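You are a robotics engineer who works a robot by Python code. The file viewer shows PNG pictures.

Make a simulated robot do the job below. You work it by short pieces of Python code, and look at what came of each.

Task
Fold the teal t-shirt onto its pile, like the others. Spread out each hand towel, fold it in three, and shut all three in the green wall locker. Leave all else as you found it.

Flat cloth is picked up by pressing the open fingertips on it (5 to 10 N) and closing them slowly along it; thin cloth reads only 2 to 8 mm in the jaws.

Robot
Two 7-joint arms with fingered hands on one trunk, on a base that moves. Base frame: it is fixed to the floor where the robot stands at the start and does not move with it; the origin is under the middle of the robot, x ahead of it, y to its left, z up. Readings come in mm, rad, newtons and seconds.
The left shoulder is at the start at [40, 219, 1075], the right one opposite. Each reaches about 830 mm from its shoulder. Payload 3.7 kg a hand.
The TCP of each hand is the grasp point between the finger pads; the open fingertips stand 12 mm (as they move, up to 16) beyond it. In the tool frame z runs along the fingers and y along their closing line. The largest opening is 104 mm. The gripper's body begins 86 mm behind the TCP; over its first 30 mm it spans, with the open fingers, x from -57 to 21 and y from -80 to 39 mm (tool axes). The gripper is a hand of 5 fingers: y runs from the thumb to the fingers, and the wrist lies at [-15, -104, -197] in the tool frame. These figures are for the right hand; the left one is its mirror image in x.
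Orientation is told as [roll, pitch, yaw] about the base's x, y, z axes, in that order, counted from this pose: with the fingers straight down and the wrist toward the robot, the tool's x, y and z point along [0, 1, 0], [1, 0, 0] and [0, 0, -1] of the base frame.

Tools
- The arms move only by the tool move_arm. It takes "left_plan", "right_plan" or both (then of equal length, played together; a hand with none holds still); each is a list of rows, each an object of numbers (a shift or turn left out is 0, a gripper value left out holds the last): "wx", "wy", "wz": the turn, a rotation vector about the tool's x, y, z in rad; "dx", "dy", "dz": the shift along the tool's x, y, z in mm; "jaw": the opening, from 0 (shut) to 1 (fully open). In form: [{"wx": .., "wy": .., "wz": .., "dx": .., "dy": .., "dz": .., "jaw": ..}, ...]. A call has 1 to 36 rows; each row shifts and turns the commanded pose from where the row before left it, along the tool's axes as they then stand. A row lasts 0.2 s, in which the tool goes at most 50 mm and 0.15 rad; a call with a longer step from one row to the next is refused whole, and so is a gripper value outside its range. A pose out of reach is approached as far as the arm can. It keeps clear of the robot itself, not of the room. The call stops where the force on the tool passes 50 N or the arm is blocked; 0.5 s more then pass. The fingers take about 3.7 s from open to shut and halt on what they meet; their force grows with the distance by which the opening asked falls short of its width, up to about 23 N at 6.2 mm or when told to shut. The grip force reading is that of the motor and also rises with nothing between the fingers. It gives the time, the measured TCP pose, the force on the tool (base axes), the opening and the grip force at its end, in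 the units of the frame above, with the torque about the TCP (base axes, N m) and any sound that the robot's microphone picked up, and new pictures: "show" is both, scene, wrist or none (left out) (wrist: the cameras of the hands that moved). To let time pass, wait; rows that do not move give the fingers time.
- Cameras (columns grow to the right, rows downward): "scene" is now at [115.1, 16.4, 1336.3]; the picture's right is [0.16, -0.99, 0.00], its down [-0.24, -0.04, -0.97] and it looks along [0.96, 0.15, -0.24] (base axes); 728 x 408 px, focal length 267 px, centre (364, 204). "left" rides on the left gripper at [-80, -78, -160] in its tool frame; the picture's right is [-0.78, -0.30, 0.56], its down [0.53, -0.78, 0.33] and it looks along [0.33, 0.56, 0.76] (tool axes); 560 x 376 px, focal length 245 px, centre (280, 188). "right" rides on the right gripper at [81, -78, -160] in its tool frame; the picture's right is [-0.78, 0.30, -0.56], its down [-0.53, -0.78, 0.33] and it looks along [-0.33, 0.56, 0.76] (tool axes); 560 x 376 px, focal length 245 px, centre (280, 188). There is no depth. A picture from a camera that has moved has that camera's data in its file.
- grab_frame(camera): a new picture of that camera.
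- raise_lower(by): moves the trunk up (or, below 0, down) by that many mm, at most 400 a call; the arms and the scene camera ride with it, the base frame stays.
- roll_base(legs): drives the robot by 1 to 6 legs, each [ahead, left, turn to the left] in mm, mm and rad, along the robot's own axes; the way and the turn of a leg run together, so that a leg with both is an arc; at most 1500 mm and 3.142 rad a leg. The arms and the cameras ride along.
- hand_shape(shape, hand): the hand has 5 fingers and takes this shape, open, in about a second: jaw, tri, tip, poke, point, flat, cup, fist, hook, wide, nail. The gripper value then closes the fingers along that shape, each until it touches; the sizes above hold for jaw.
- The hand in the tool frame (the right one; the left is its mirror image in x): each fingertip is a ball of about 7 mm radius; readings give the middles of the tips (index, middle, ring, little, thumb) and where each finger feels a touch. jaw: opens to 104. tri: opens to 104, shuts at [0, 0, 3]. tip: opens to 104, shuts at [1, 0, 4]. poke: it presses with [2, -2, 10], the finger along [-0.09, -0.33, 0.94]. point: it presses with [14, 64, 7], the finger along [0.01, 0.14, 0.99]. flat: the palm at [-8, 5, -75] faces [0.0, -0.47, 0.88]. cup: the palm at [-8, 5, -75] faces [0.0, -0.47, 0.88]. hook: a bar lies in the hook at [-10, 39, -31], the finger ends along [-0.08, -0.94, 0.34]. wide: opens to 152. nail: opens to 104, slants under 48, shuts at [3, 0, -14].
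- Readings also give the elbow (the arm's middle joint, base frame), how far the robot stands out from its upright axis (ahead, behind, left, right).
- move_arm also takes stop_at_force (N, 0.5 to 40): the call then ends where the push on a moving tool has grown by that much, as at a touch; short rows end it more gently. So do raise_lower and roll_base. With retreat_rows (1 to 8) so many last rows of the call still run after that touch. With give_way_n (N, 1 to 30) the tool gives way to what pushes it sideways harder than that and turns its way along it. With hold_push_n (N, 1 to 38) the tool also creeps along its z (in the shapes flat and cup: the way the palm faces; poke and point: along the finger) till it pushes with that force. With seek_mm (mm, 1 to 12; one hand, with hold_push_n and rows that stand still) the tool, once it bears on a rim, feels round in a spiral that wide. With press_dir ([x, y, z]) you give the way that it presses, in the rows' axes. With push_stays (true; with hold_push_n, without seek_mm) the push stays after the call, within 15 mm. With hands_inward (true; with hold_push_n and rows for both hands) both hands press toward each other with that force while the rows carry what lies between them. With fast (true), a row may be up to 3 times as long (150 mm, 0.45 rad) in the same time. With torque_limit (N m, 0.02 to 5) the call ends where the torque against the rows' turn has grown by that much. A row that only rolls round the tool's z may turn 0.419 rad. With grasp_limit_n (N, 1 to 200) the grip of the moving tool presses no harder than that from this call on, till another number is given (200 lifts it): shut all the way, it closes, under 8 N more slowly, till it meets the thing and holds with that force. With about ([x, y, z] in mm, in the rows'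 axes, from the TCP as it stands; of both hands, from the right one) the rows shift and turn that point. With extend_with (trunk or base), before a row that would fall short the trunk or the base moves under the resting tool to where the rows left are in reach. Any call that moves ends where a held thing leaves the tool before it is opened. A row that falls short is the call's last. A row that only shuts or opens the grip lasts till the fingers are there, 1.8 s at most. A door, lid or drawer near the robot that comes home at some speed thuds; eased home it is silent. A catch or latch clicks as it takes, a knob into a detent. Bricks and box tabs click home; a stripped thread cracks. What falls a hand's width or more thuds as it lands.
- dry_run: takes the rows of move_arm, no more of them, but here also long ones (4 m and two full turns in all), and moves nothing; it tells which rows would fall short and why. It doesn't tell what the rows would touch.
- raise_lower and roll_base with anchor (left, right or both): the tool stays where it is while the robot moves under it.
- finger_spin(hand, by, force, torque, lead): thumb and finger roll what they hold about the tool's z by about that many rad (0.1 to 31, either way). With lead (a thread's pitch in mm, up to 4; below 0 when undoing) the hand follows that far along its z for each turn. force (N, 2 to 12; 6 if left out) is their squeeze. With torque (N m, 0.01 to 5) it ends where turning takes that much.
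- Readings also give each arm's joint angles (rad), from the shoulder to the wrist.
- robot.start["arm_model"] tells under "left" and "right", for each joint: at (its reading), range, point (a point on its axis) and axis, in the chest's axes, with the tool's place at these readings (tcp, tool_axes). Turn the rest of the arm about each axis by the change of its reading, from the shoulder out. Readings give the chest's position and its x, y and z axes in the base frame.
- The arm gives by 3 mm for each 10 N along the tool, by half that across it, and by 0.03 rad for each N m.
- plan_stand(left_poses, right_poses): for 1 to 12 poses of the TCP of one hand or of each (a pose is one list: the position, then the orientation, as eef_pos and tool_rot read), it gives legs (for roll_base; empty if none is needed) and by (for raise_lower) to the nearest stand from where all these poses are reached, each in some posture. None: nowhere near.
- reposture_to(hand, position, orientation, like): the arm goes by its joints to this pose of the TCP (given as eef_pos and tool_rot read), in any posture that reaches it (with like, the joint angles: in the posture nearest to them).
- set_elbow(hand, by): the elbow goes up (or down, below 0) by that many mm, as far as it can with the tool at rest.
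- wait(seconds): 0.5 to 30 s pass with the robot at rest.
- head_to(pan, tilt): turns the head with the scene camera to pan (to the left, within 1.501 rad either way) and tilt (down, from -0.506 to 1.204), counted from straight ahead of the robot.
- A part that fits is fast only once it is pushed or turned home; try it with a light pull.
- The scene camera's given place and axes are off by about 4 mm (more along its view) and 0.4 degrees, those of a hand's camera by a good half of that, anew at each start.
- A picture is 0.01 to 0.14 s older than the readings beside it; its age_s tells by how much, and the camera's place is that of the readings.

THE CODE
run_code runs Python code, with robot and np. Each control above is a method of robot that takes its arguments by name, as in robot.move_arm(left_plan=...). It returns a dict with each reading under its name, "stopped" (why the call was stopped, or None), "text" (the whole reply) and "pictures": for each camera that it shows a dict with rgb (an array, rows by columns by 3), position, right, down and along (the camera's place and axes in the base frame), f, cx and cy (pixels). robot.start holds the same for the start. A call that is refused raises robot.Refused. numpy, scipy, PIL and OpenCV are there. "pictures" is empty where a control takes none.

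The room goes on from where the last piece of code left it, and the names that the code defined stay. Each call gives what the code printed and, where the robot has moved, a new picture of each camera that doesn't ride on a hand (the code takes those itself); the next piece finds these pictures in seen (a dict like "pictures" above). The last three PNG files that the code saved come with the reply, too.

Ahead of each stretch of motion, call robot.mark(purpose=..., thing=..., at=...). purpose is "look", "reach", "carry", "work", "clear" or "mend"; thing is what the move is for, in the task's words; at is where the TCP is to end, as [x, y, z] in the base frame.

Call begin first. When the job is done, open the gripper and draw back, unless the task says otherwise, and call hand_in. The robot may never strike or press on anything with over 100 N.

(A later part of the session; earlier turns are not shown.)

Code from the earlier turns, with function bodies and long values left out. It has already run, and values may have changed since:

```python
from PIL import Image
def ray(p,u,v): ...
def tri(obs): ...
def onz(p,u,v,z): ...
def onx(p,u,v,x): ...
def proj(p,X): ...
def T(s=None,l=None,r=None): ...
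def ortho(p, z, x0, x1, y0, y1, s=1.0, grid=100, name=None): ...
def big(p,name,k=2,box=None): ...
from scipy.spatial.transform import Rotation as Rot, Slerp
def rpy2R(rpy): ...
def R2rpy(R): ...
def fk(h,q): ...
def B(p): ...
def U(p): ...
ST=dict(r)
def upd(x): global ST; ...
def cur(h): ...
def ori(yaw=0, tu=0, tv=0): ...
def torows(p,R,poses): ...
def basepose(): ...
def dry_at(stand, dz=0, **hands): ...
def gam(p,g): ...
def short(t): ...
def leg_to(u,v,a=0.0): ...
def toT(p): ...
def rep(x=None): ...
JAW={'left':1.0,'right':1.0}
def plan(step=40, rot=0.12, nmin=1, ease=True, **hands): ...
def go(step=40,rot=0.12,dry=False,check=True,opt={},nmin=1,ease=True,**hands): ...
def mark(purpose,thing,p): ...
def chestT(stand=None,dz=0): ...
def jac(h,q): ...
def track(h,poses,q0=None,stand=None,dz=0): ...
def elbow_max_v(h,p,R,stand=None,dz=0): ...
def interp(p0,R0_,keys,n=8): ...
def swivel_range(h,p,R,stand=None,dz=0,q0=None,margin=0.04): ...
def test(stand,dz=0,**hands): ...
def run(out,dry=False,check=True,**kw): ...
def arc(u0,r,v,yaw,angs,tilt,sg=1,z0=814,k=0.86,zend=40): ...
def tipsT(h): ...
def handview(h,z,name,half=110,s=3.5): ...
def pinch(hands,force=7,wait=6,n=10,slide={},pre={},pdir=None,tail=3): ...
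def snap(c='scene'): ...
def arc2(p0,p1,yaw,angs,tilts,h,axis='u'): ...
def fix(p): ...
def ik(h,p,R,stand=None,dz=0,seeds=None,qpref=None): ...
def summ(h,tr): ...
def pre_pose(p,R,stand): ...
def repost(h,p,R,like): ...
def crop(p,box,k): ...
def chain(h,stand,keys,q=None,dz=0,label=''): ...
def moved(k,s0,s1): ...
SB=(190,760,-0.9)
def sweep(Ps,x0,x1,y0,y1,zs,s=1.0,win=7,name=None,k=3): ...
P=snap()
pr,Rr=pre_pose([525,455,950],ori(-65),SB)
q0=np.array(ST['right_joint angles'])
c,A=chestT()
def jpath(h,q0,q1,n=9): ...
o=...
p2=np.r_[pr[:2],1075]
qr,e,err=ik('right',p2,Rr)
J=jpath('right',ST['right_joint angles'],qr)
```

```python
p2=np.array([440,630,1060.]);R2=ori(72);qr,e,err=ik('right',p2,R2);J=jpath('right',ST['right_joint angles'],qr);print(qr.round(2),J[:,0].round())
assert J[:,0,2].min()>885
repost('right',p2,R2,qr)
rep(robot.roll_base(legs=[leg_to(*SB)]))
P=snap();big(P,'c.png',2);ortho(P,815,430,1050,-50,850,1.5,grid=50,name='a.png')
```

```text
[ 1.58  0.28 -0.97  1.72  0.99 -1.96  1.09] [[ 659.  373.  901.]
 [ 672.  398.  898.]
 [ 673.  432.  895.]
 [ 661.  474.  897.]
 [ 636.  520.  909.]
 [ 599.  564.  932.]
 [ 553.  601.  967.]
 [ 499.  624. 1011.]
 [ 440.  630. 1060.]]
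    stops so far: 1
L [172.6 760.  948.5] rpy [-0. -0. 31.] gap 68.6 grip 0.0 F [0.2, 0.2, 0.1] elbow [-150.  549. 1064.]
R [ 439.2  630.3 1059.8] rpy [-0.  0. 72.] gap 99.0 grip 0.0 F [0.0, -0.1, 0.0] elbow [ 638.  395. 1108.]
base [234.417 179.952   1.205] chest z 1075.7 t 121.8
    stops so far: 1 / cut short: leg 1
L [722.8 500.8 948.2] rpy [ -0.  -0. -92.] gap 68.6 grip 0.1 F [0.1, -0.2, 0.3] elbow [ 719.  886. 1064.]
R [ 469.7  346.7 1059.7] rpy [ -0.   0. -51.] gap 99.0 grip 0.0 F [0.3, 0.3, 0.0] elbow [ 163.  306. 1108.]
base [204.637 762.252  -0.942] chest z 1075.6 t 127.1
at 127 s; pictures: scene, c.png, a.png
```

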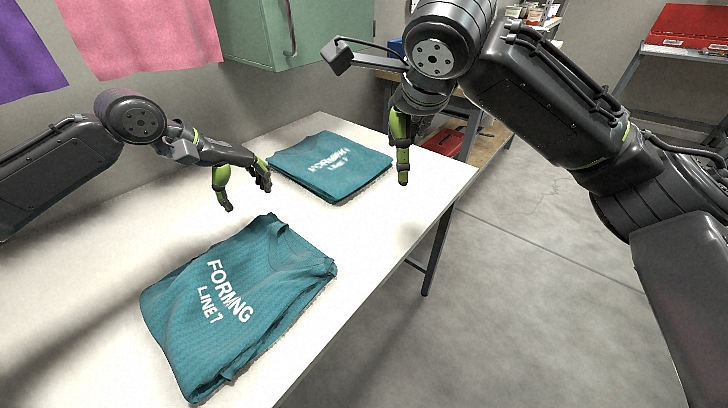

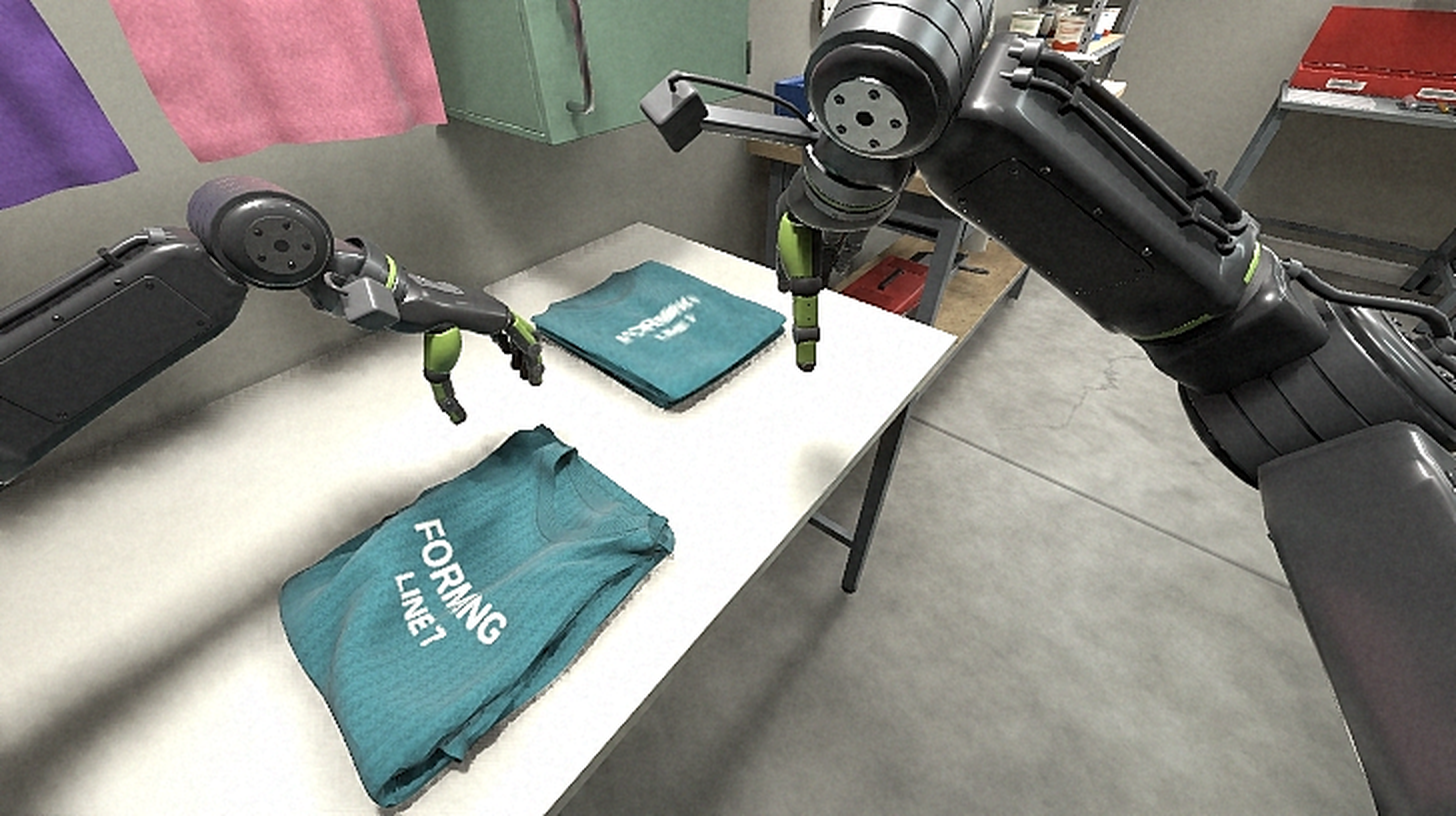

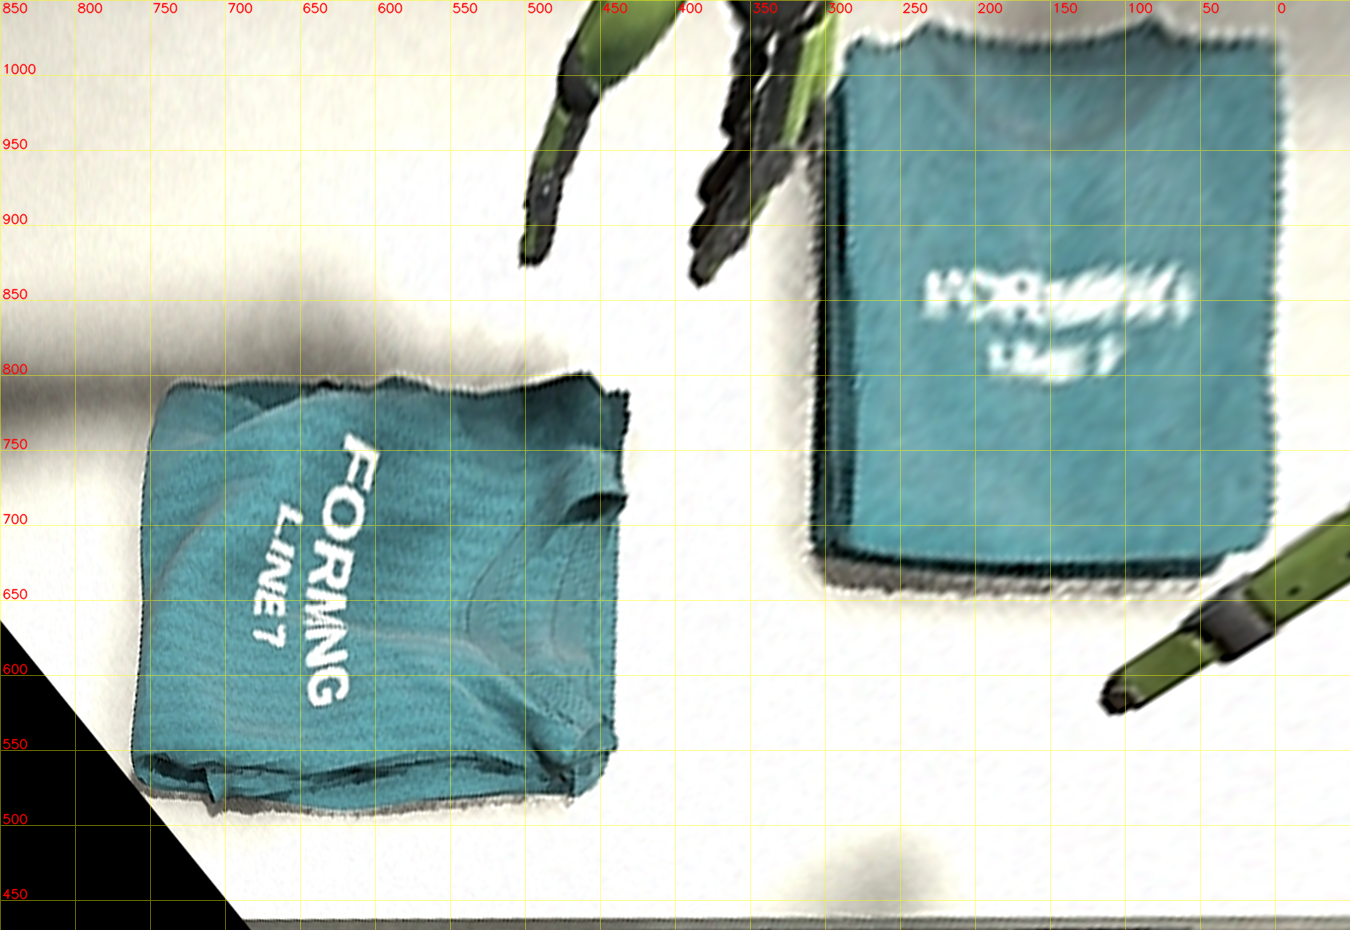

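```python
JAW['right']=0.96
go(step=40,left=[([758,483,895],ori(-90),0.63)],right=[([540,470,950],ori(-66),0.7),([555,483,895],ori(-68),0.63)][1:])
PL=snap('left');PR=snap('right');big(PL,'a.png',2);big(PR,'b.png',2)
Image.fromarray(np.hstack([handview('left',815,None),handview('right',815,None)])).save('c.png')
```

```text
left joints allow a turn about the tool's z of: [1.571, -3.316] / right joints allow a turn about the tool's z of: [0.873, -3.316] / stops so far: 1
L [757.8 483.4 894.7] rpy [ -0.   0. -90.] gap 66.5 grip 0.1 F [-0.3, -0.1, 0.1] elbow [ 719.  873. 1045.]
R [554.1 482.8 895.4] rpy [  0.   0. -68.] gap 67.5 grip 0.0 F [0.1, -0.3, 0.1] elbow [ 276.  380. 1098.]
base [204.333 762.163  -0.942] chest z 1075.3 t 129.6
at 130 s; pictures: scene, a.png, b.png, c.png
```

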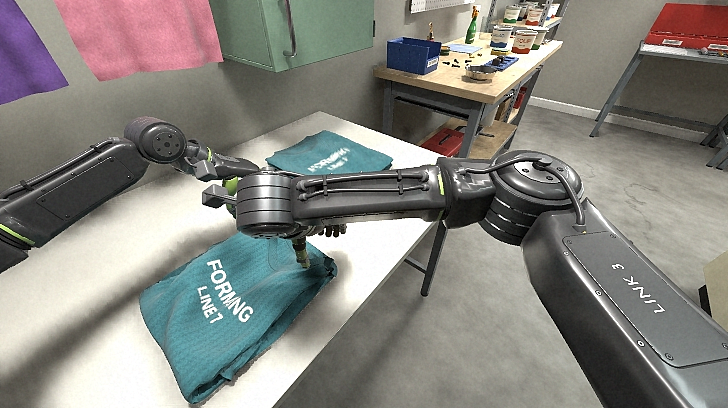

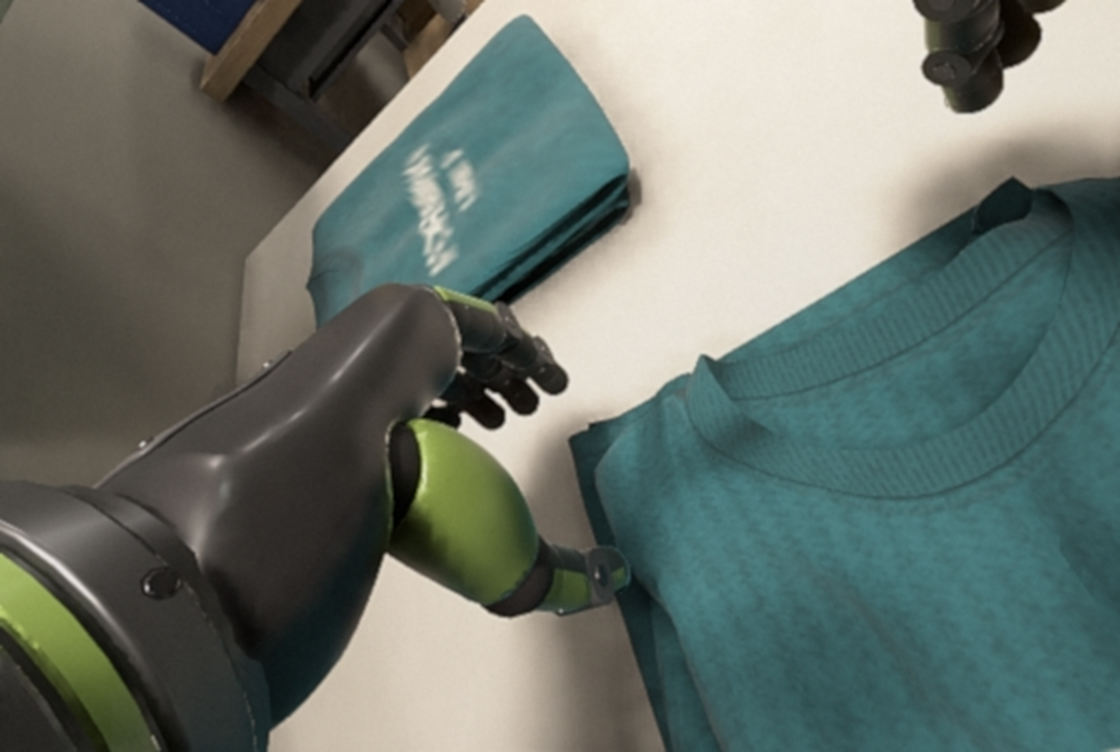

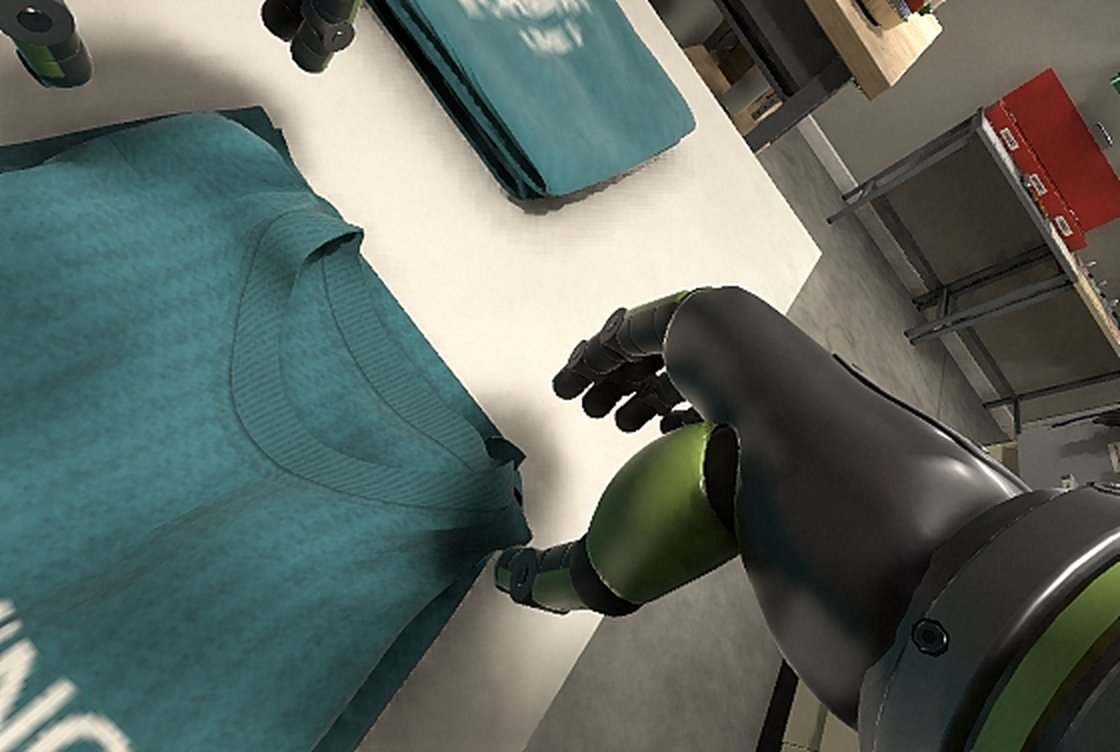

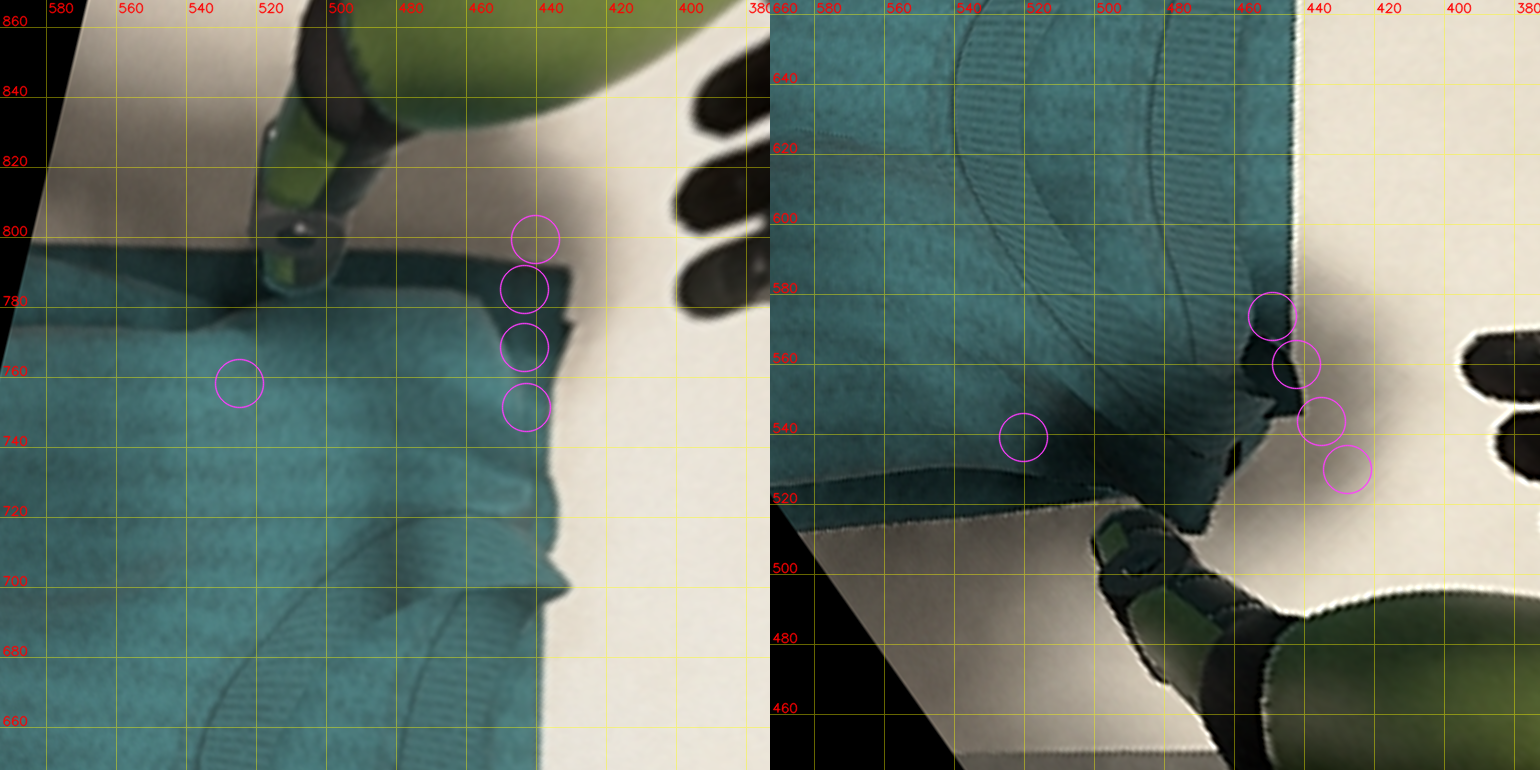

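```python
go(step=25,left=[([751,479,832],None,0.56)],right=[([561,481,832],ori(-70),0.56)])
x=pinch(['left','right'],wait=9,n=14,force=9,slide={'left':-26,'right':-26})
big(snap('left'),'a.png',2);big(snap('right'),'b.png',2)
```

```text
left joints allow a turn about the tool's z of: [1.745, -3.316] / right joints allow a turn about the tool's z of: [0.698, -3.142] / stops so far: 1
L [751.3 478.3 832.7] rpy [ -0.   0. -90.] gap 58.0 grip 0.0 F [-0.1, -0.2, 0.5] elbow [ 716.  872. 1024.]
R [560.8 480.6 831.8] rpy [ -0.  -0. -70.] gap 59.5 grip 0.1 F [0.0, -0.4, 0.1] elbow [ 283.  388. 1060.]
base [204.333 762.163  -0.942] chest z 1076.6 t 131.3
    left_mean force: [-0.94, -2.42, 9.27] / right_mean force: [0.82, -2.54, 9.49] / left joints allow a turn about the tool's z of: [2.443, -3.142] / right joints allow a turn about the tool's z of: [0.698, -3.316] / stops so far: 1
L [750.7 502.2 818.3] rpy [  0.  -0. -90.] gap 13.1 grip 23.1 F [-1.3, -2.2, 9.6] elbow [ 713.  897. 1021.]
R [552.5 503.7 814.7] rpy [  0.  -1. -70.] gap 16.0 grip 22.6 F [0.5, -2.7, 9.1] elbow [ 290.  398. 1045.]
base [204.333 762.163  -0.942] chest z 1076.8 t 137.1
at 137 s; pictures: scene, a.png, b.png
```

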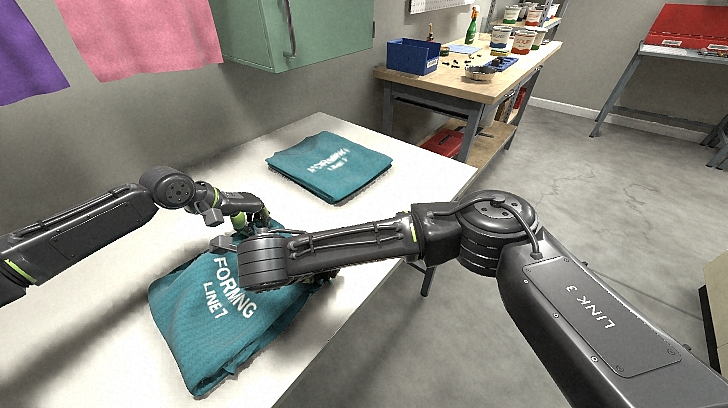

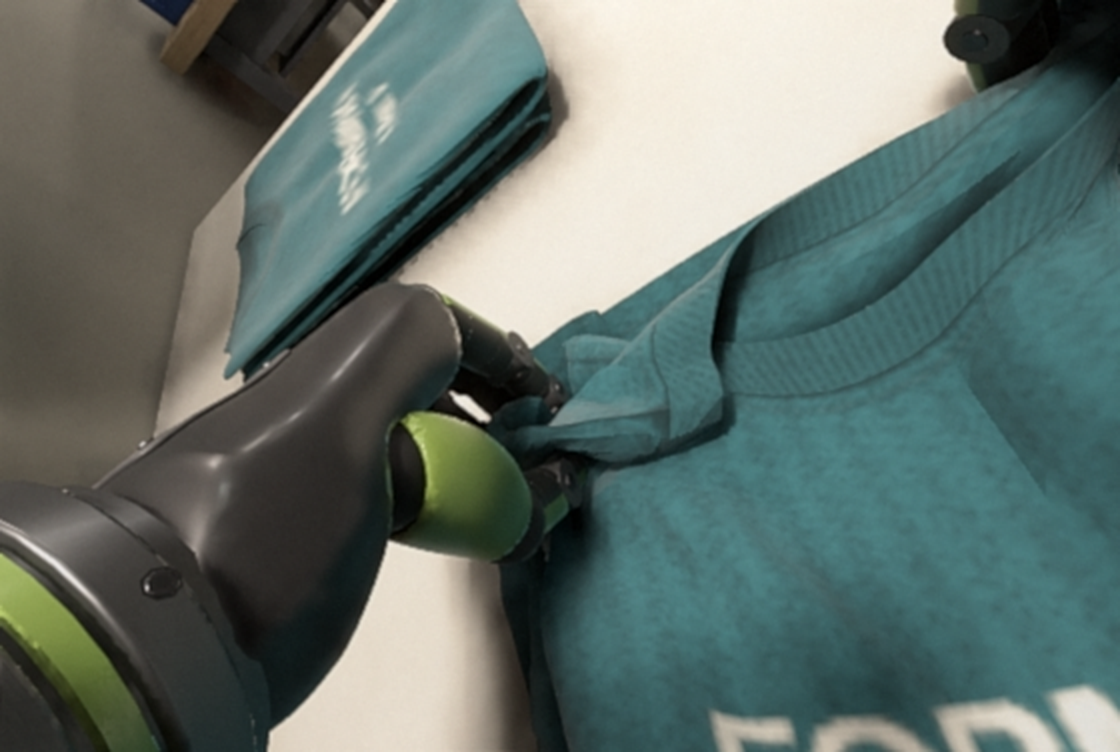

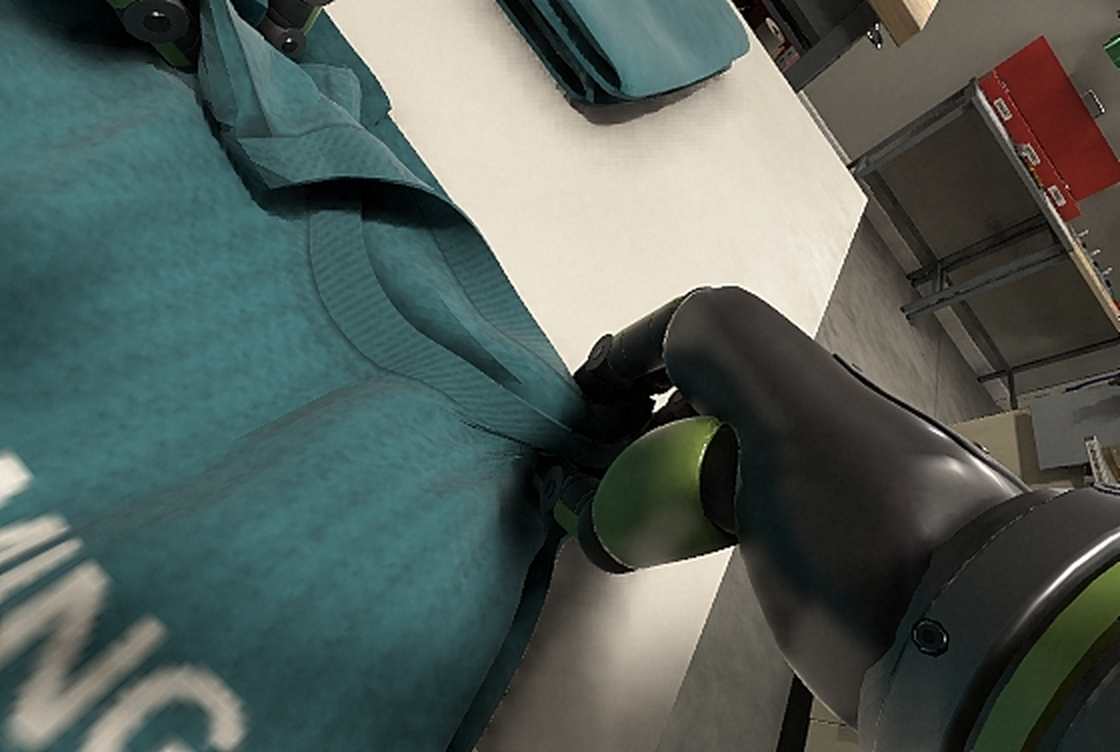

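```python
mark('carry','teal t-shirt',[955,270,855])
go(step=22,left=[([753,505,870],ori(-90)),([755,520,950],ori(-90,0,-8))],right=[([550,506,870],ori(-70)),([548,521,950],ori(-69,0,-8))])
big(snap('left'),'a.png',2);big(snap('right'),'b.png',2);big(snap(),'c.png',2)
```

```text
left joints allow a turn about the tool's z of: [2.618, -3.142] / right joints allow a turn about the tool's z of: [0.524, -3.316] / stops so far: 1
L [755.  522.1 944.7] rpy [ -0.  -8. -90.] gap 9.5 grip 23.3 F [-0.3, 0.0, -0.2] elbow [ 712.  929. 1054.]
R [548.3 522.1 945.7] rpy [ -3.  -7. -69.] gap 10.3 grip 23.1 F [0.1, 0.0, -0.4] elbow [ 298.  421. 1157.]
base [204.333 762.163  -0.942] chest z 1074.7 t 139.0
at 139 s; pictures: scene, a.png, b.png, c.png
```

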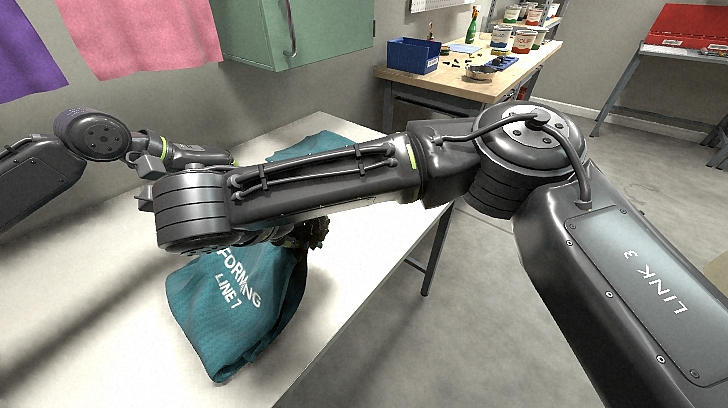

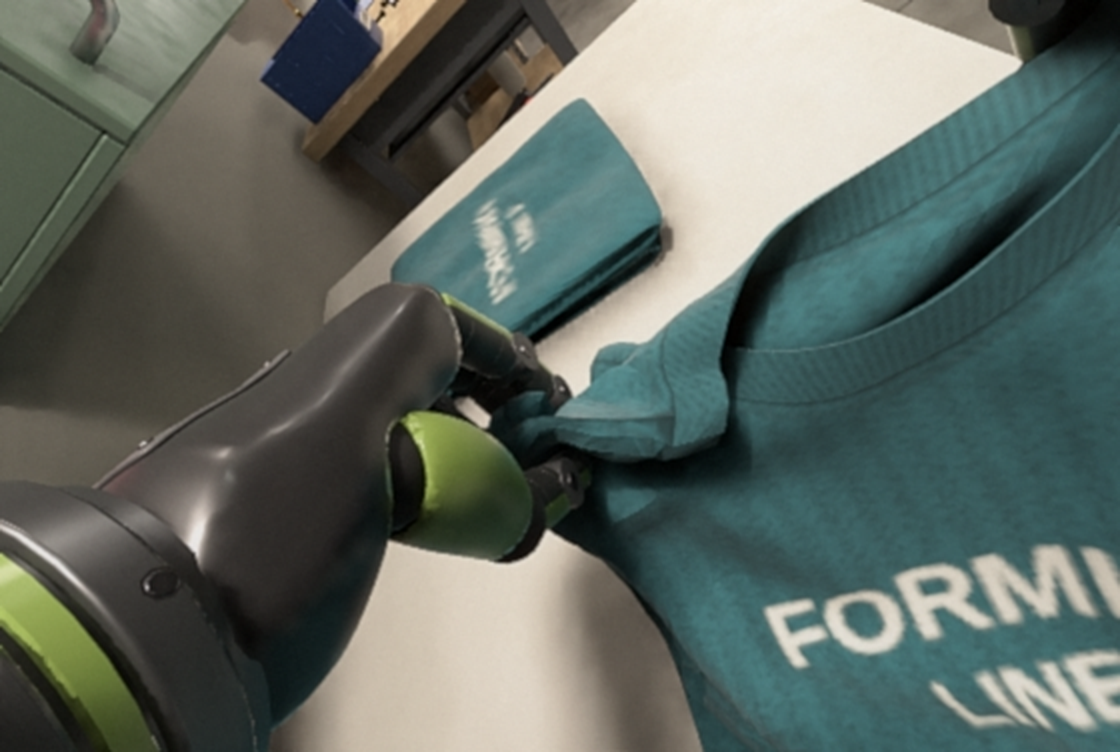

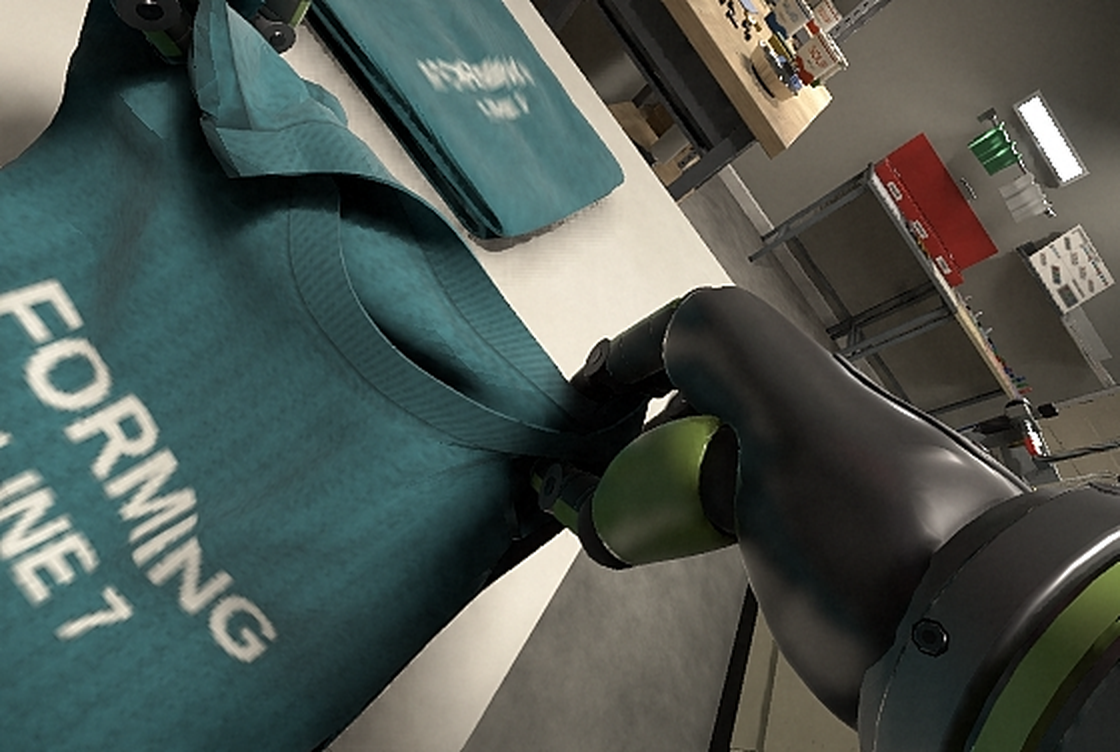

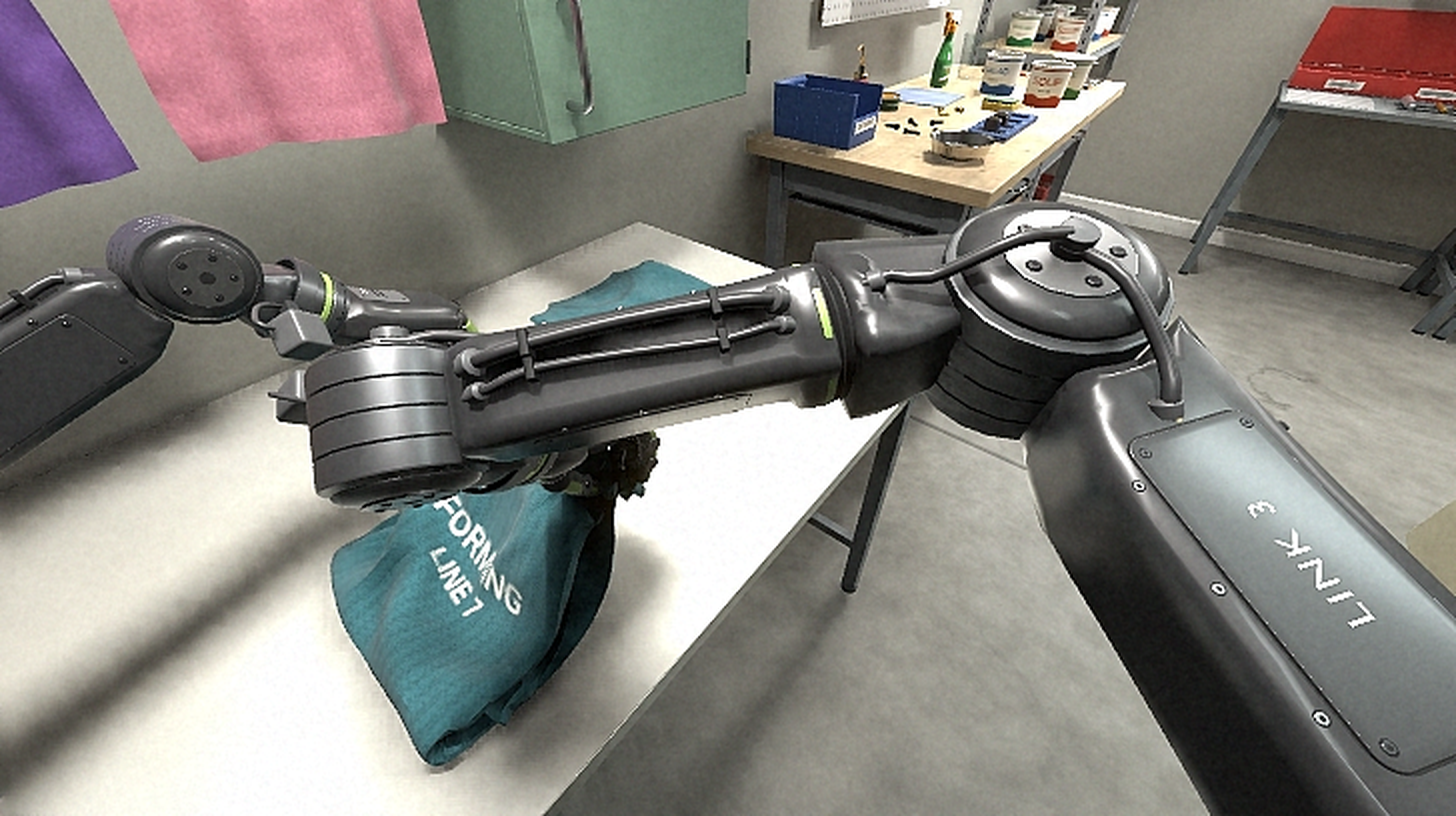

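```python
def pairkeys(mid,ang,half,yl,yr,tilt):
    # mid: midpoint; ang: direction of the collar (deg, 0 = +u); tilt: fingers lean toward the collar direction
    A=Rot.from_euler('z',ang,degrees=True).as_matrix();m=np.array(mid,float)
    return (m+A@[0,half,0],A@ori(yl,tilt)),(m+A@[0,-half,0],A@ori(yr,tilt))
ks=[pairkeys([652,522,1060],-90,104,0,21,16),pairkeys([650,505,1140],-84,104,0,21,25)]
go(step=28,left=[k[0] for k in ks],right=[k[1] for k in ks])
big(snap(),'a.png',2)
rep(robot.roll_base(legs=[leg_to(262,175,0)]))
P=snap();big(P,'c.png',2);big(snap('left'),'b.png',2)
```

```text
left joints allow a turn about the tool's z of: [1.571, -3.316] / right joints allow a turn about the tool's z of: [0.175, -2.618] / stops so far: 1
L [ 753.9  515.5 1139.5] rpy [ -0. -25. -84.] gap 8.4 grip 22.7 F [-0.4, -0.1, -0.7] elbow [ 714.  920. 1092.]
R [ 546.2  493.7 1140.4] rpy [-10. -23. -61.] gap 10.1 grip 23.4 F [-0.2, 0.3, -1.0] elbow [ 238.  480. 1300.]
base [204.333 762.163  -0.942] chest z 1075.0 t 141.6
    stops so far: 1 / cut short: leg 1
L [ 782.4  468.2 1139. ] rpy [  0. -25. -31.] gap 8.4 grip 22.5 F [0.0, -0.4, -0.5] elbow [ 434.  680. 1092.]
R [ 675.6  289.4 1140. ] rpy [-10. -23.  -8.] gap 9.3 grip 23.2 F [0.4, 0.6, -0.9] elbow [ 501.   35. 1300.]
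base [ 2.54093e+02  1.76221e+02 -9.00000e-03] chest z 1075.2 t 146.4
at 148 s; pictures: scene, a.png, c.png, b.png
```

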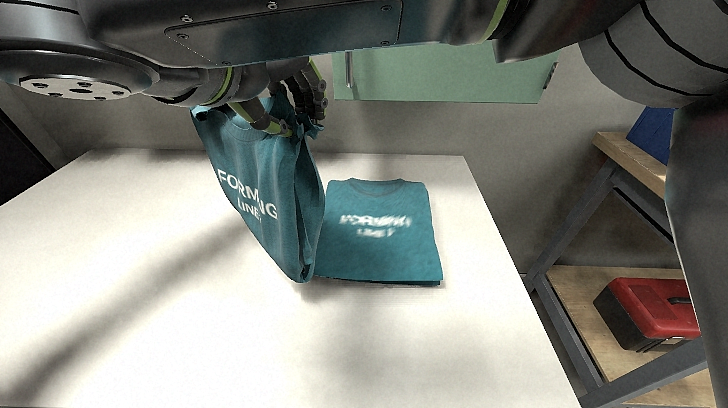

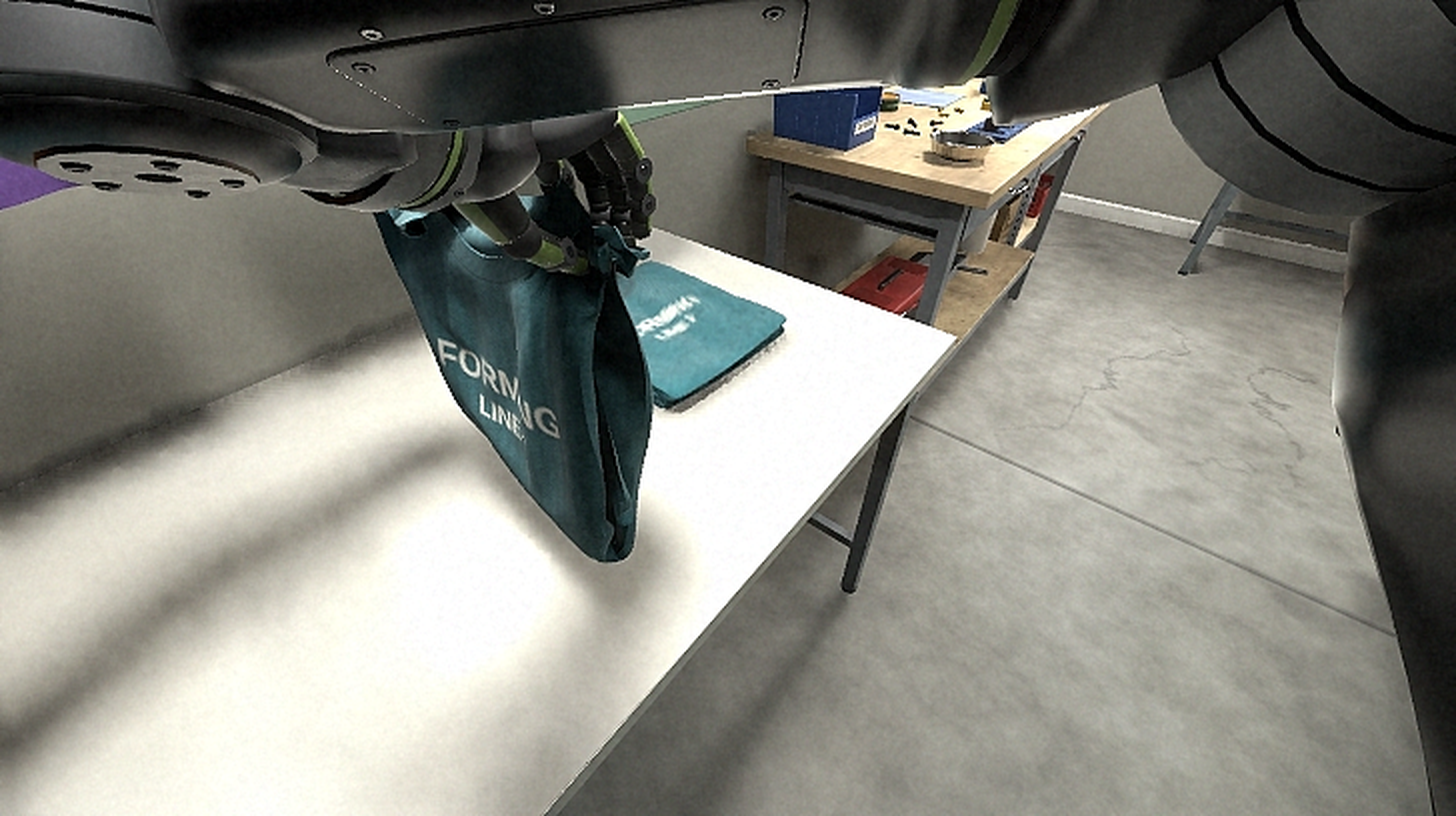

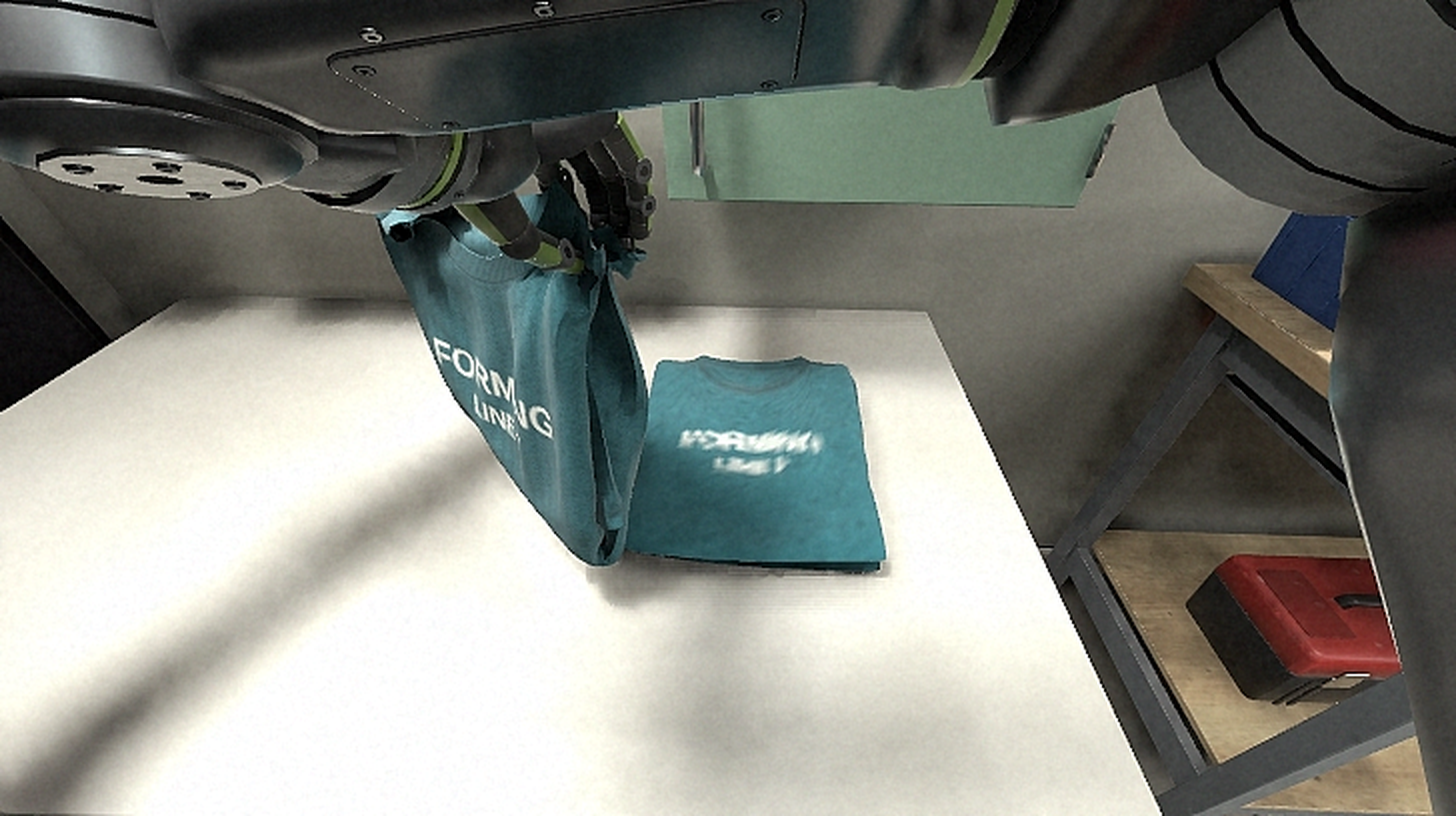

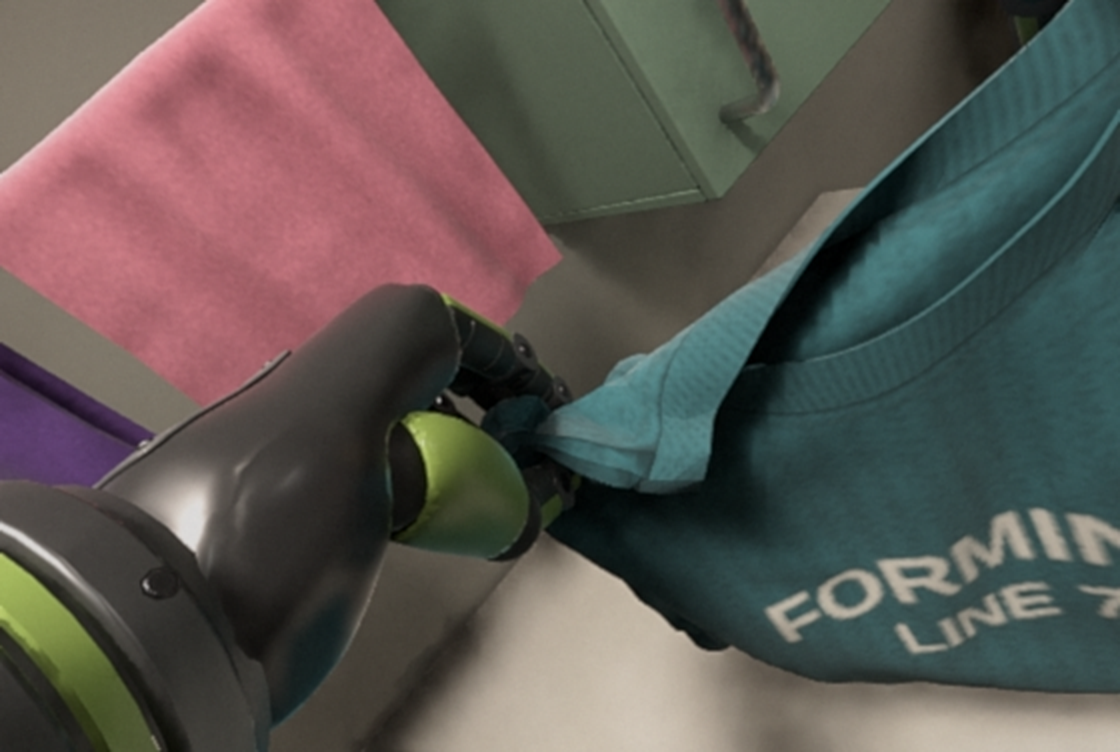

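```python
for nm,u,v,z in (('FR',886,560,828),('FL',632,551,825),('BL',657,362,837),('BR',848,366,836),('neckL',704,356,836),('neckR',804,358,836)):
    print(nm,onz(P,u/2,v/2,z).round())
print('table BR',onz(P,928/2,312/2,800).round())
ks=[pairkeys([690,260,1150],-12,104,0,21,25),pairkeys([680,170,1135],0,104,0,21,25)]
go(step=25,rot=0.08,left=[k[0] for k in ks],right=[k[1] for k in ks])
P=snap();PL=snap('left');PR=snap('right');big(P,'c.png',2);big(PL,'a.png',2);big(PR,'b.png',2)
```

```text
FR [670.  34. 828.]
FL [672. 292. 825.]
BL [983. 308. 837.]
BR [986.  33. 836.]
neckL [1002.  241.  836.]
neckR [1003.   95.  836.]
table BR [1203. -142.  800.]
    left joints allow a turn about the tool's z of: [4.189, -2.269] / right joints allow a turn about the tool's z of: [2.618, -3.665] / stops so far: 1
L [ 679.1  274.1 1134.8] rpy [  0. -25.  -0.] gap 8.4 grip 23.2 F [0.2, -0.2, -0.7] elbow [ 532.  572. 1194.]
R [ 678.4   66.6 1135.3] rpy [ -9. -23.  23.] gap 9.1 grip 23.6 F [0.2, 0.2, -1.2] elbow [ 463. -268. 1220.]
base [ 2.54089e+02  1.76121e+02 -9.00000e-03] chest z 1075.4 t 150.9
at 151 s; pictures: scene, c.png, a.png, b.png
```

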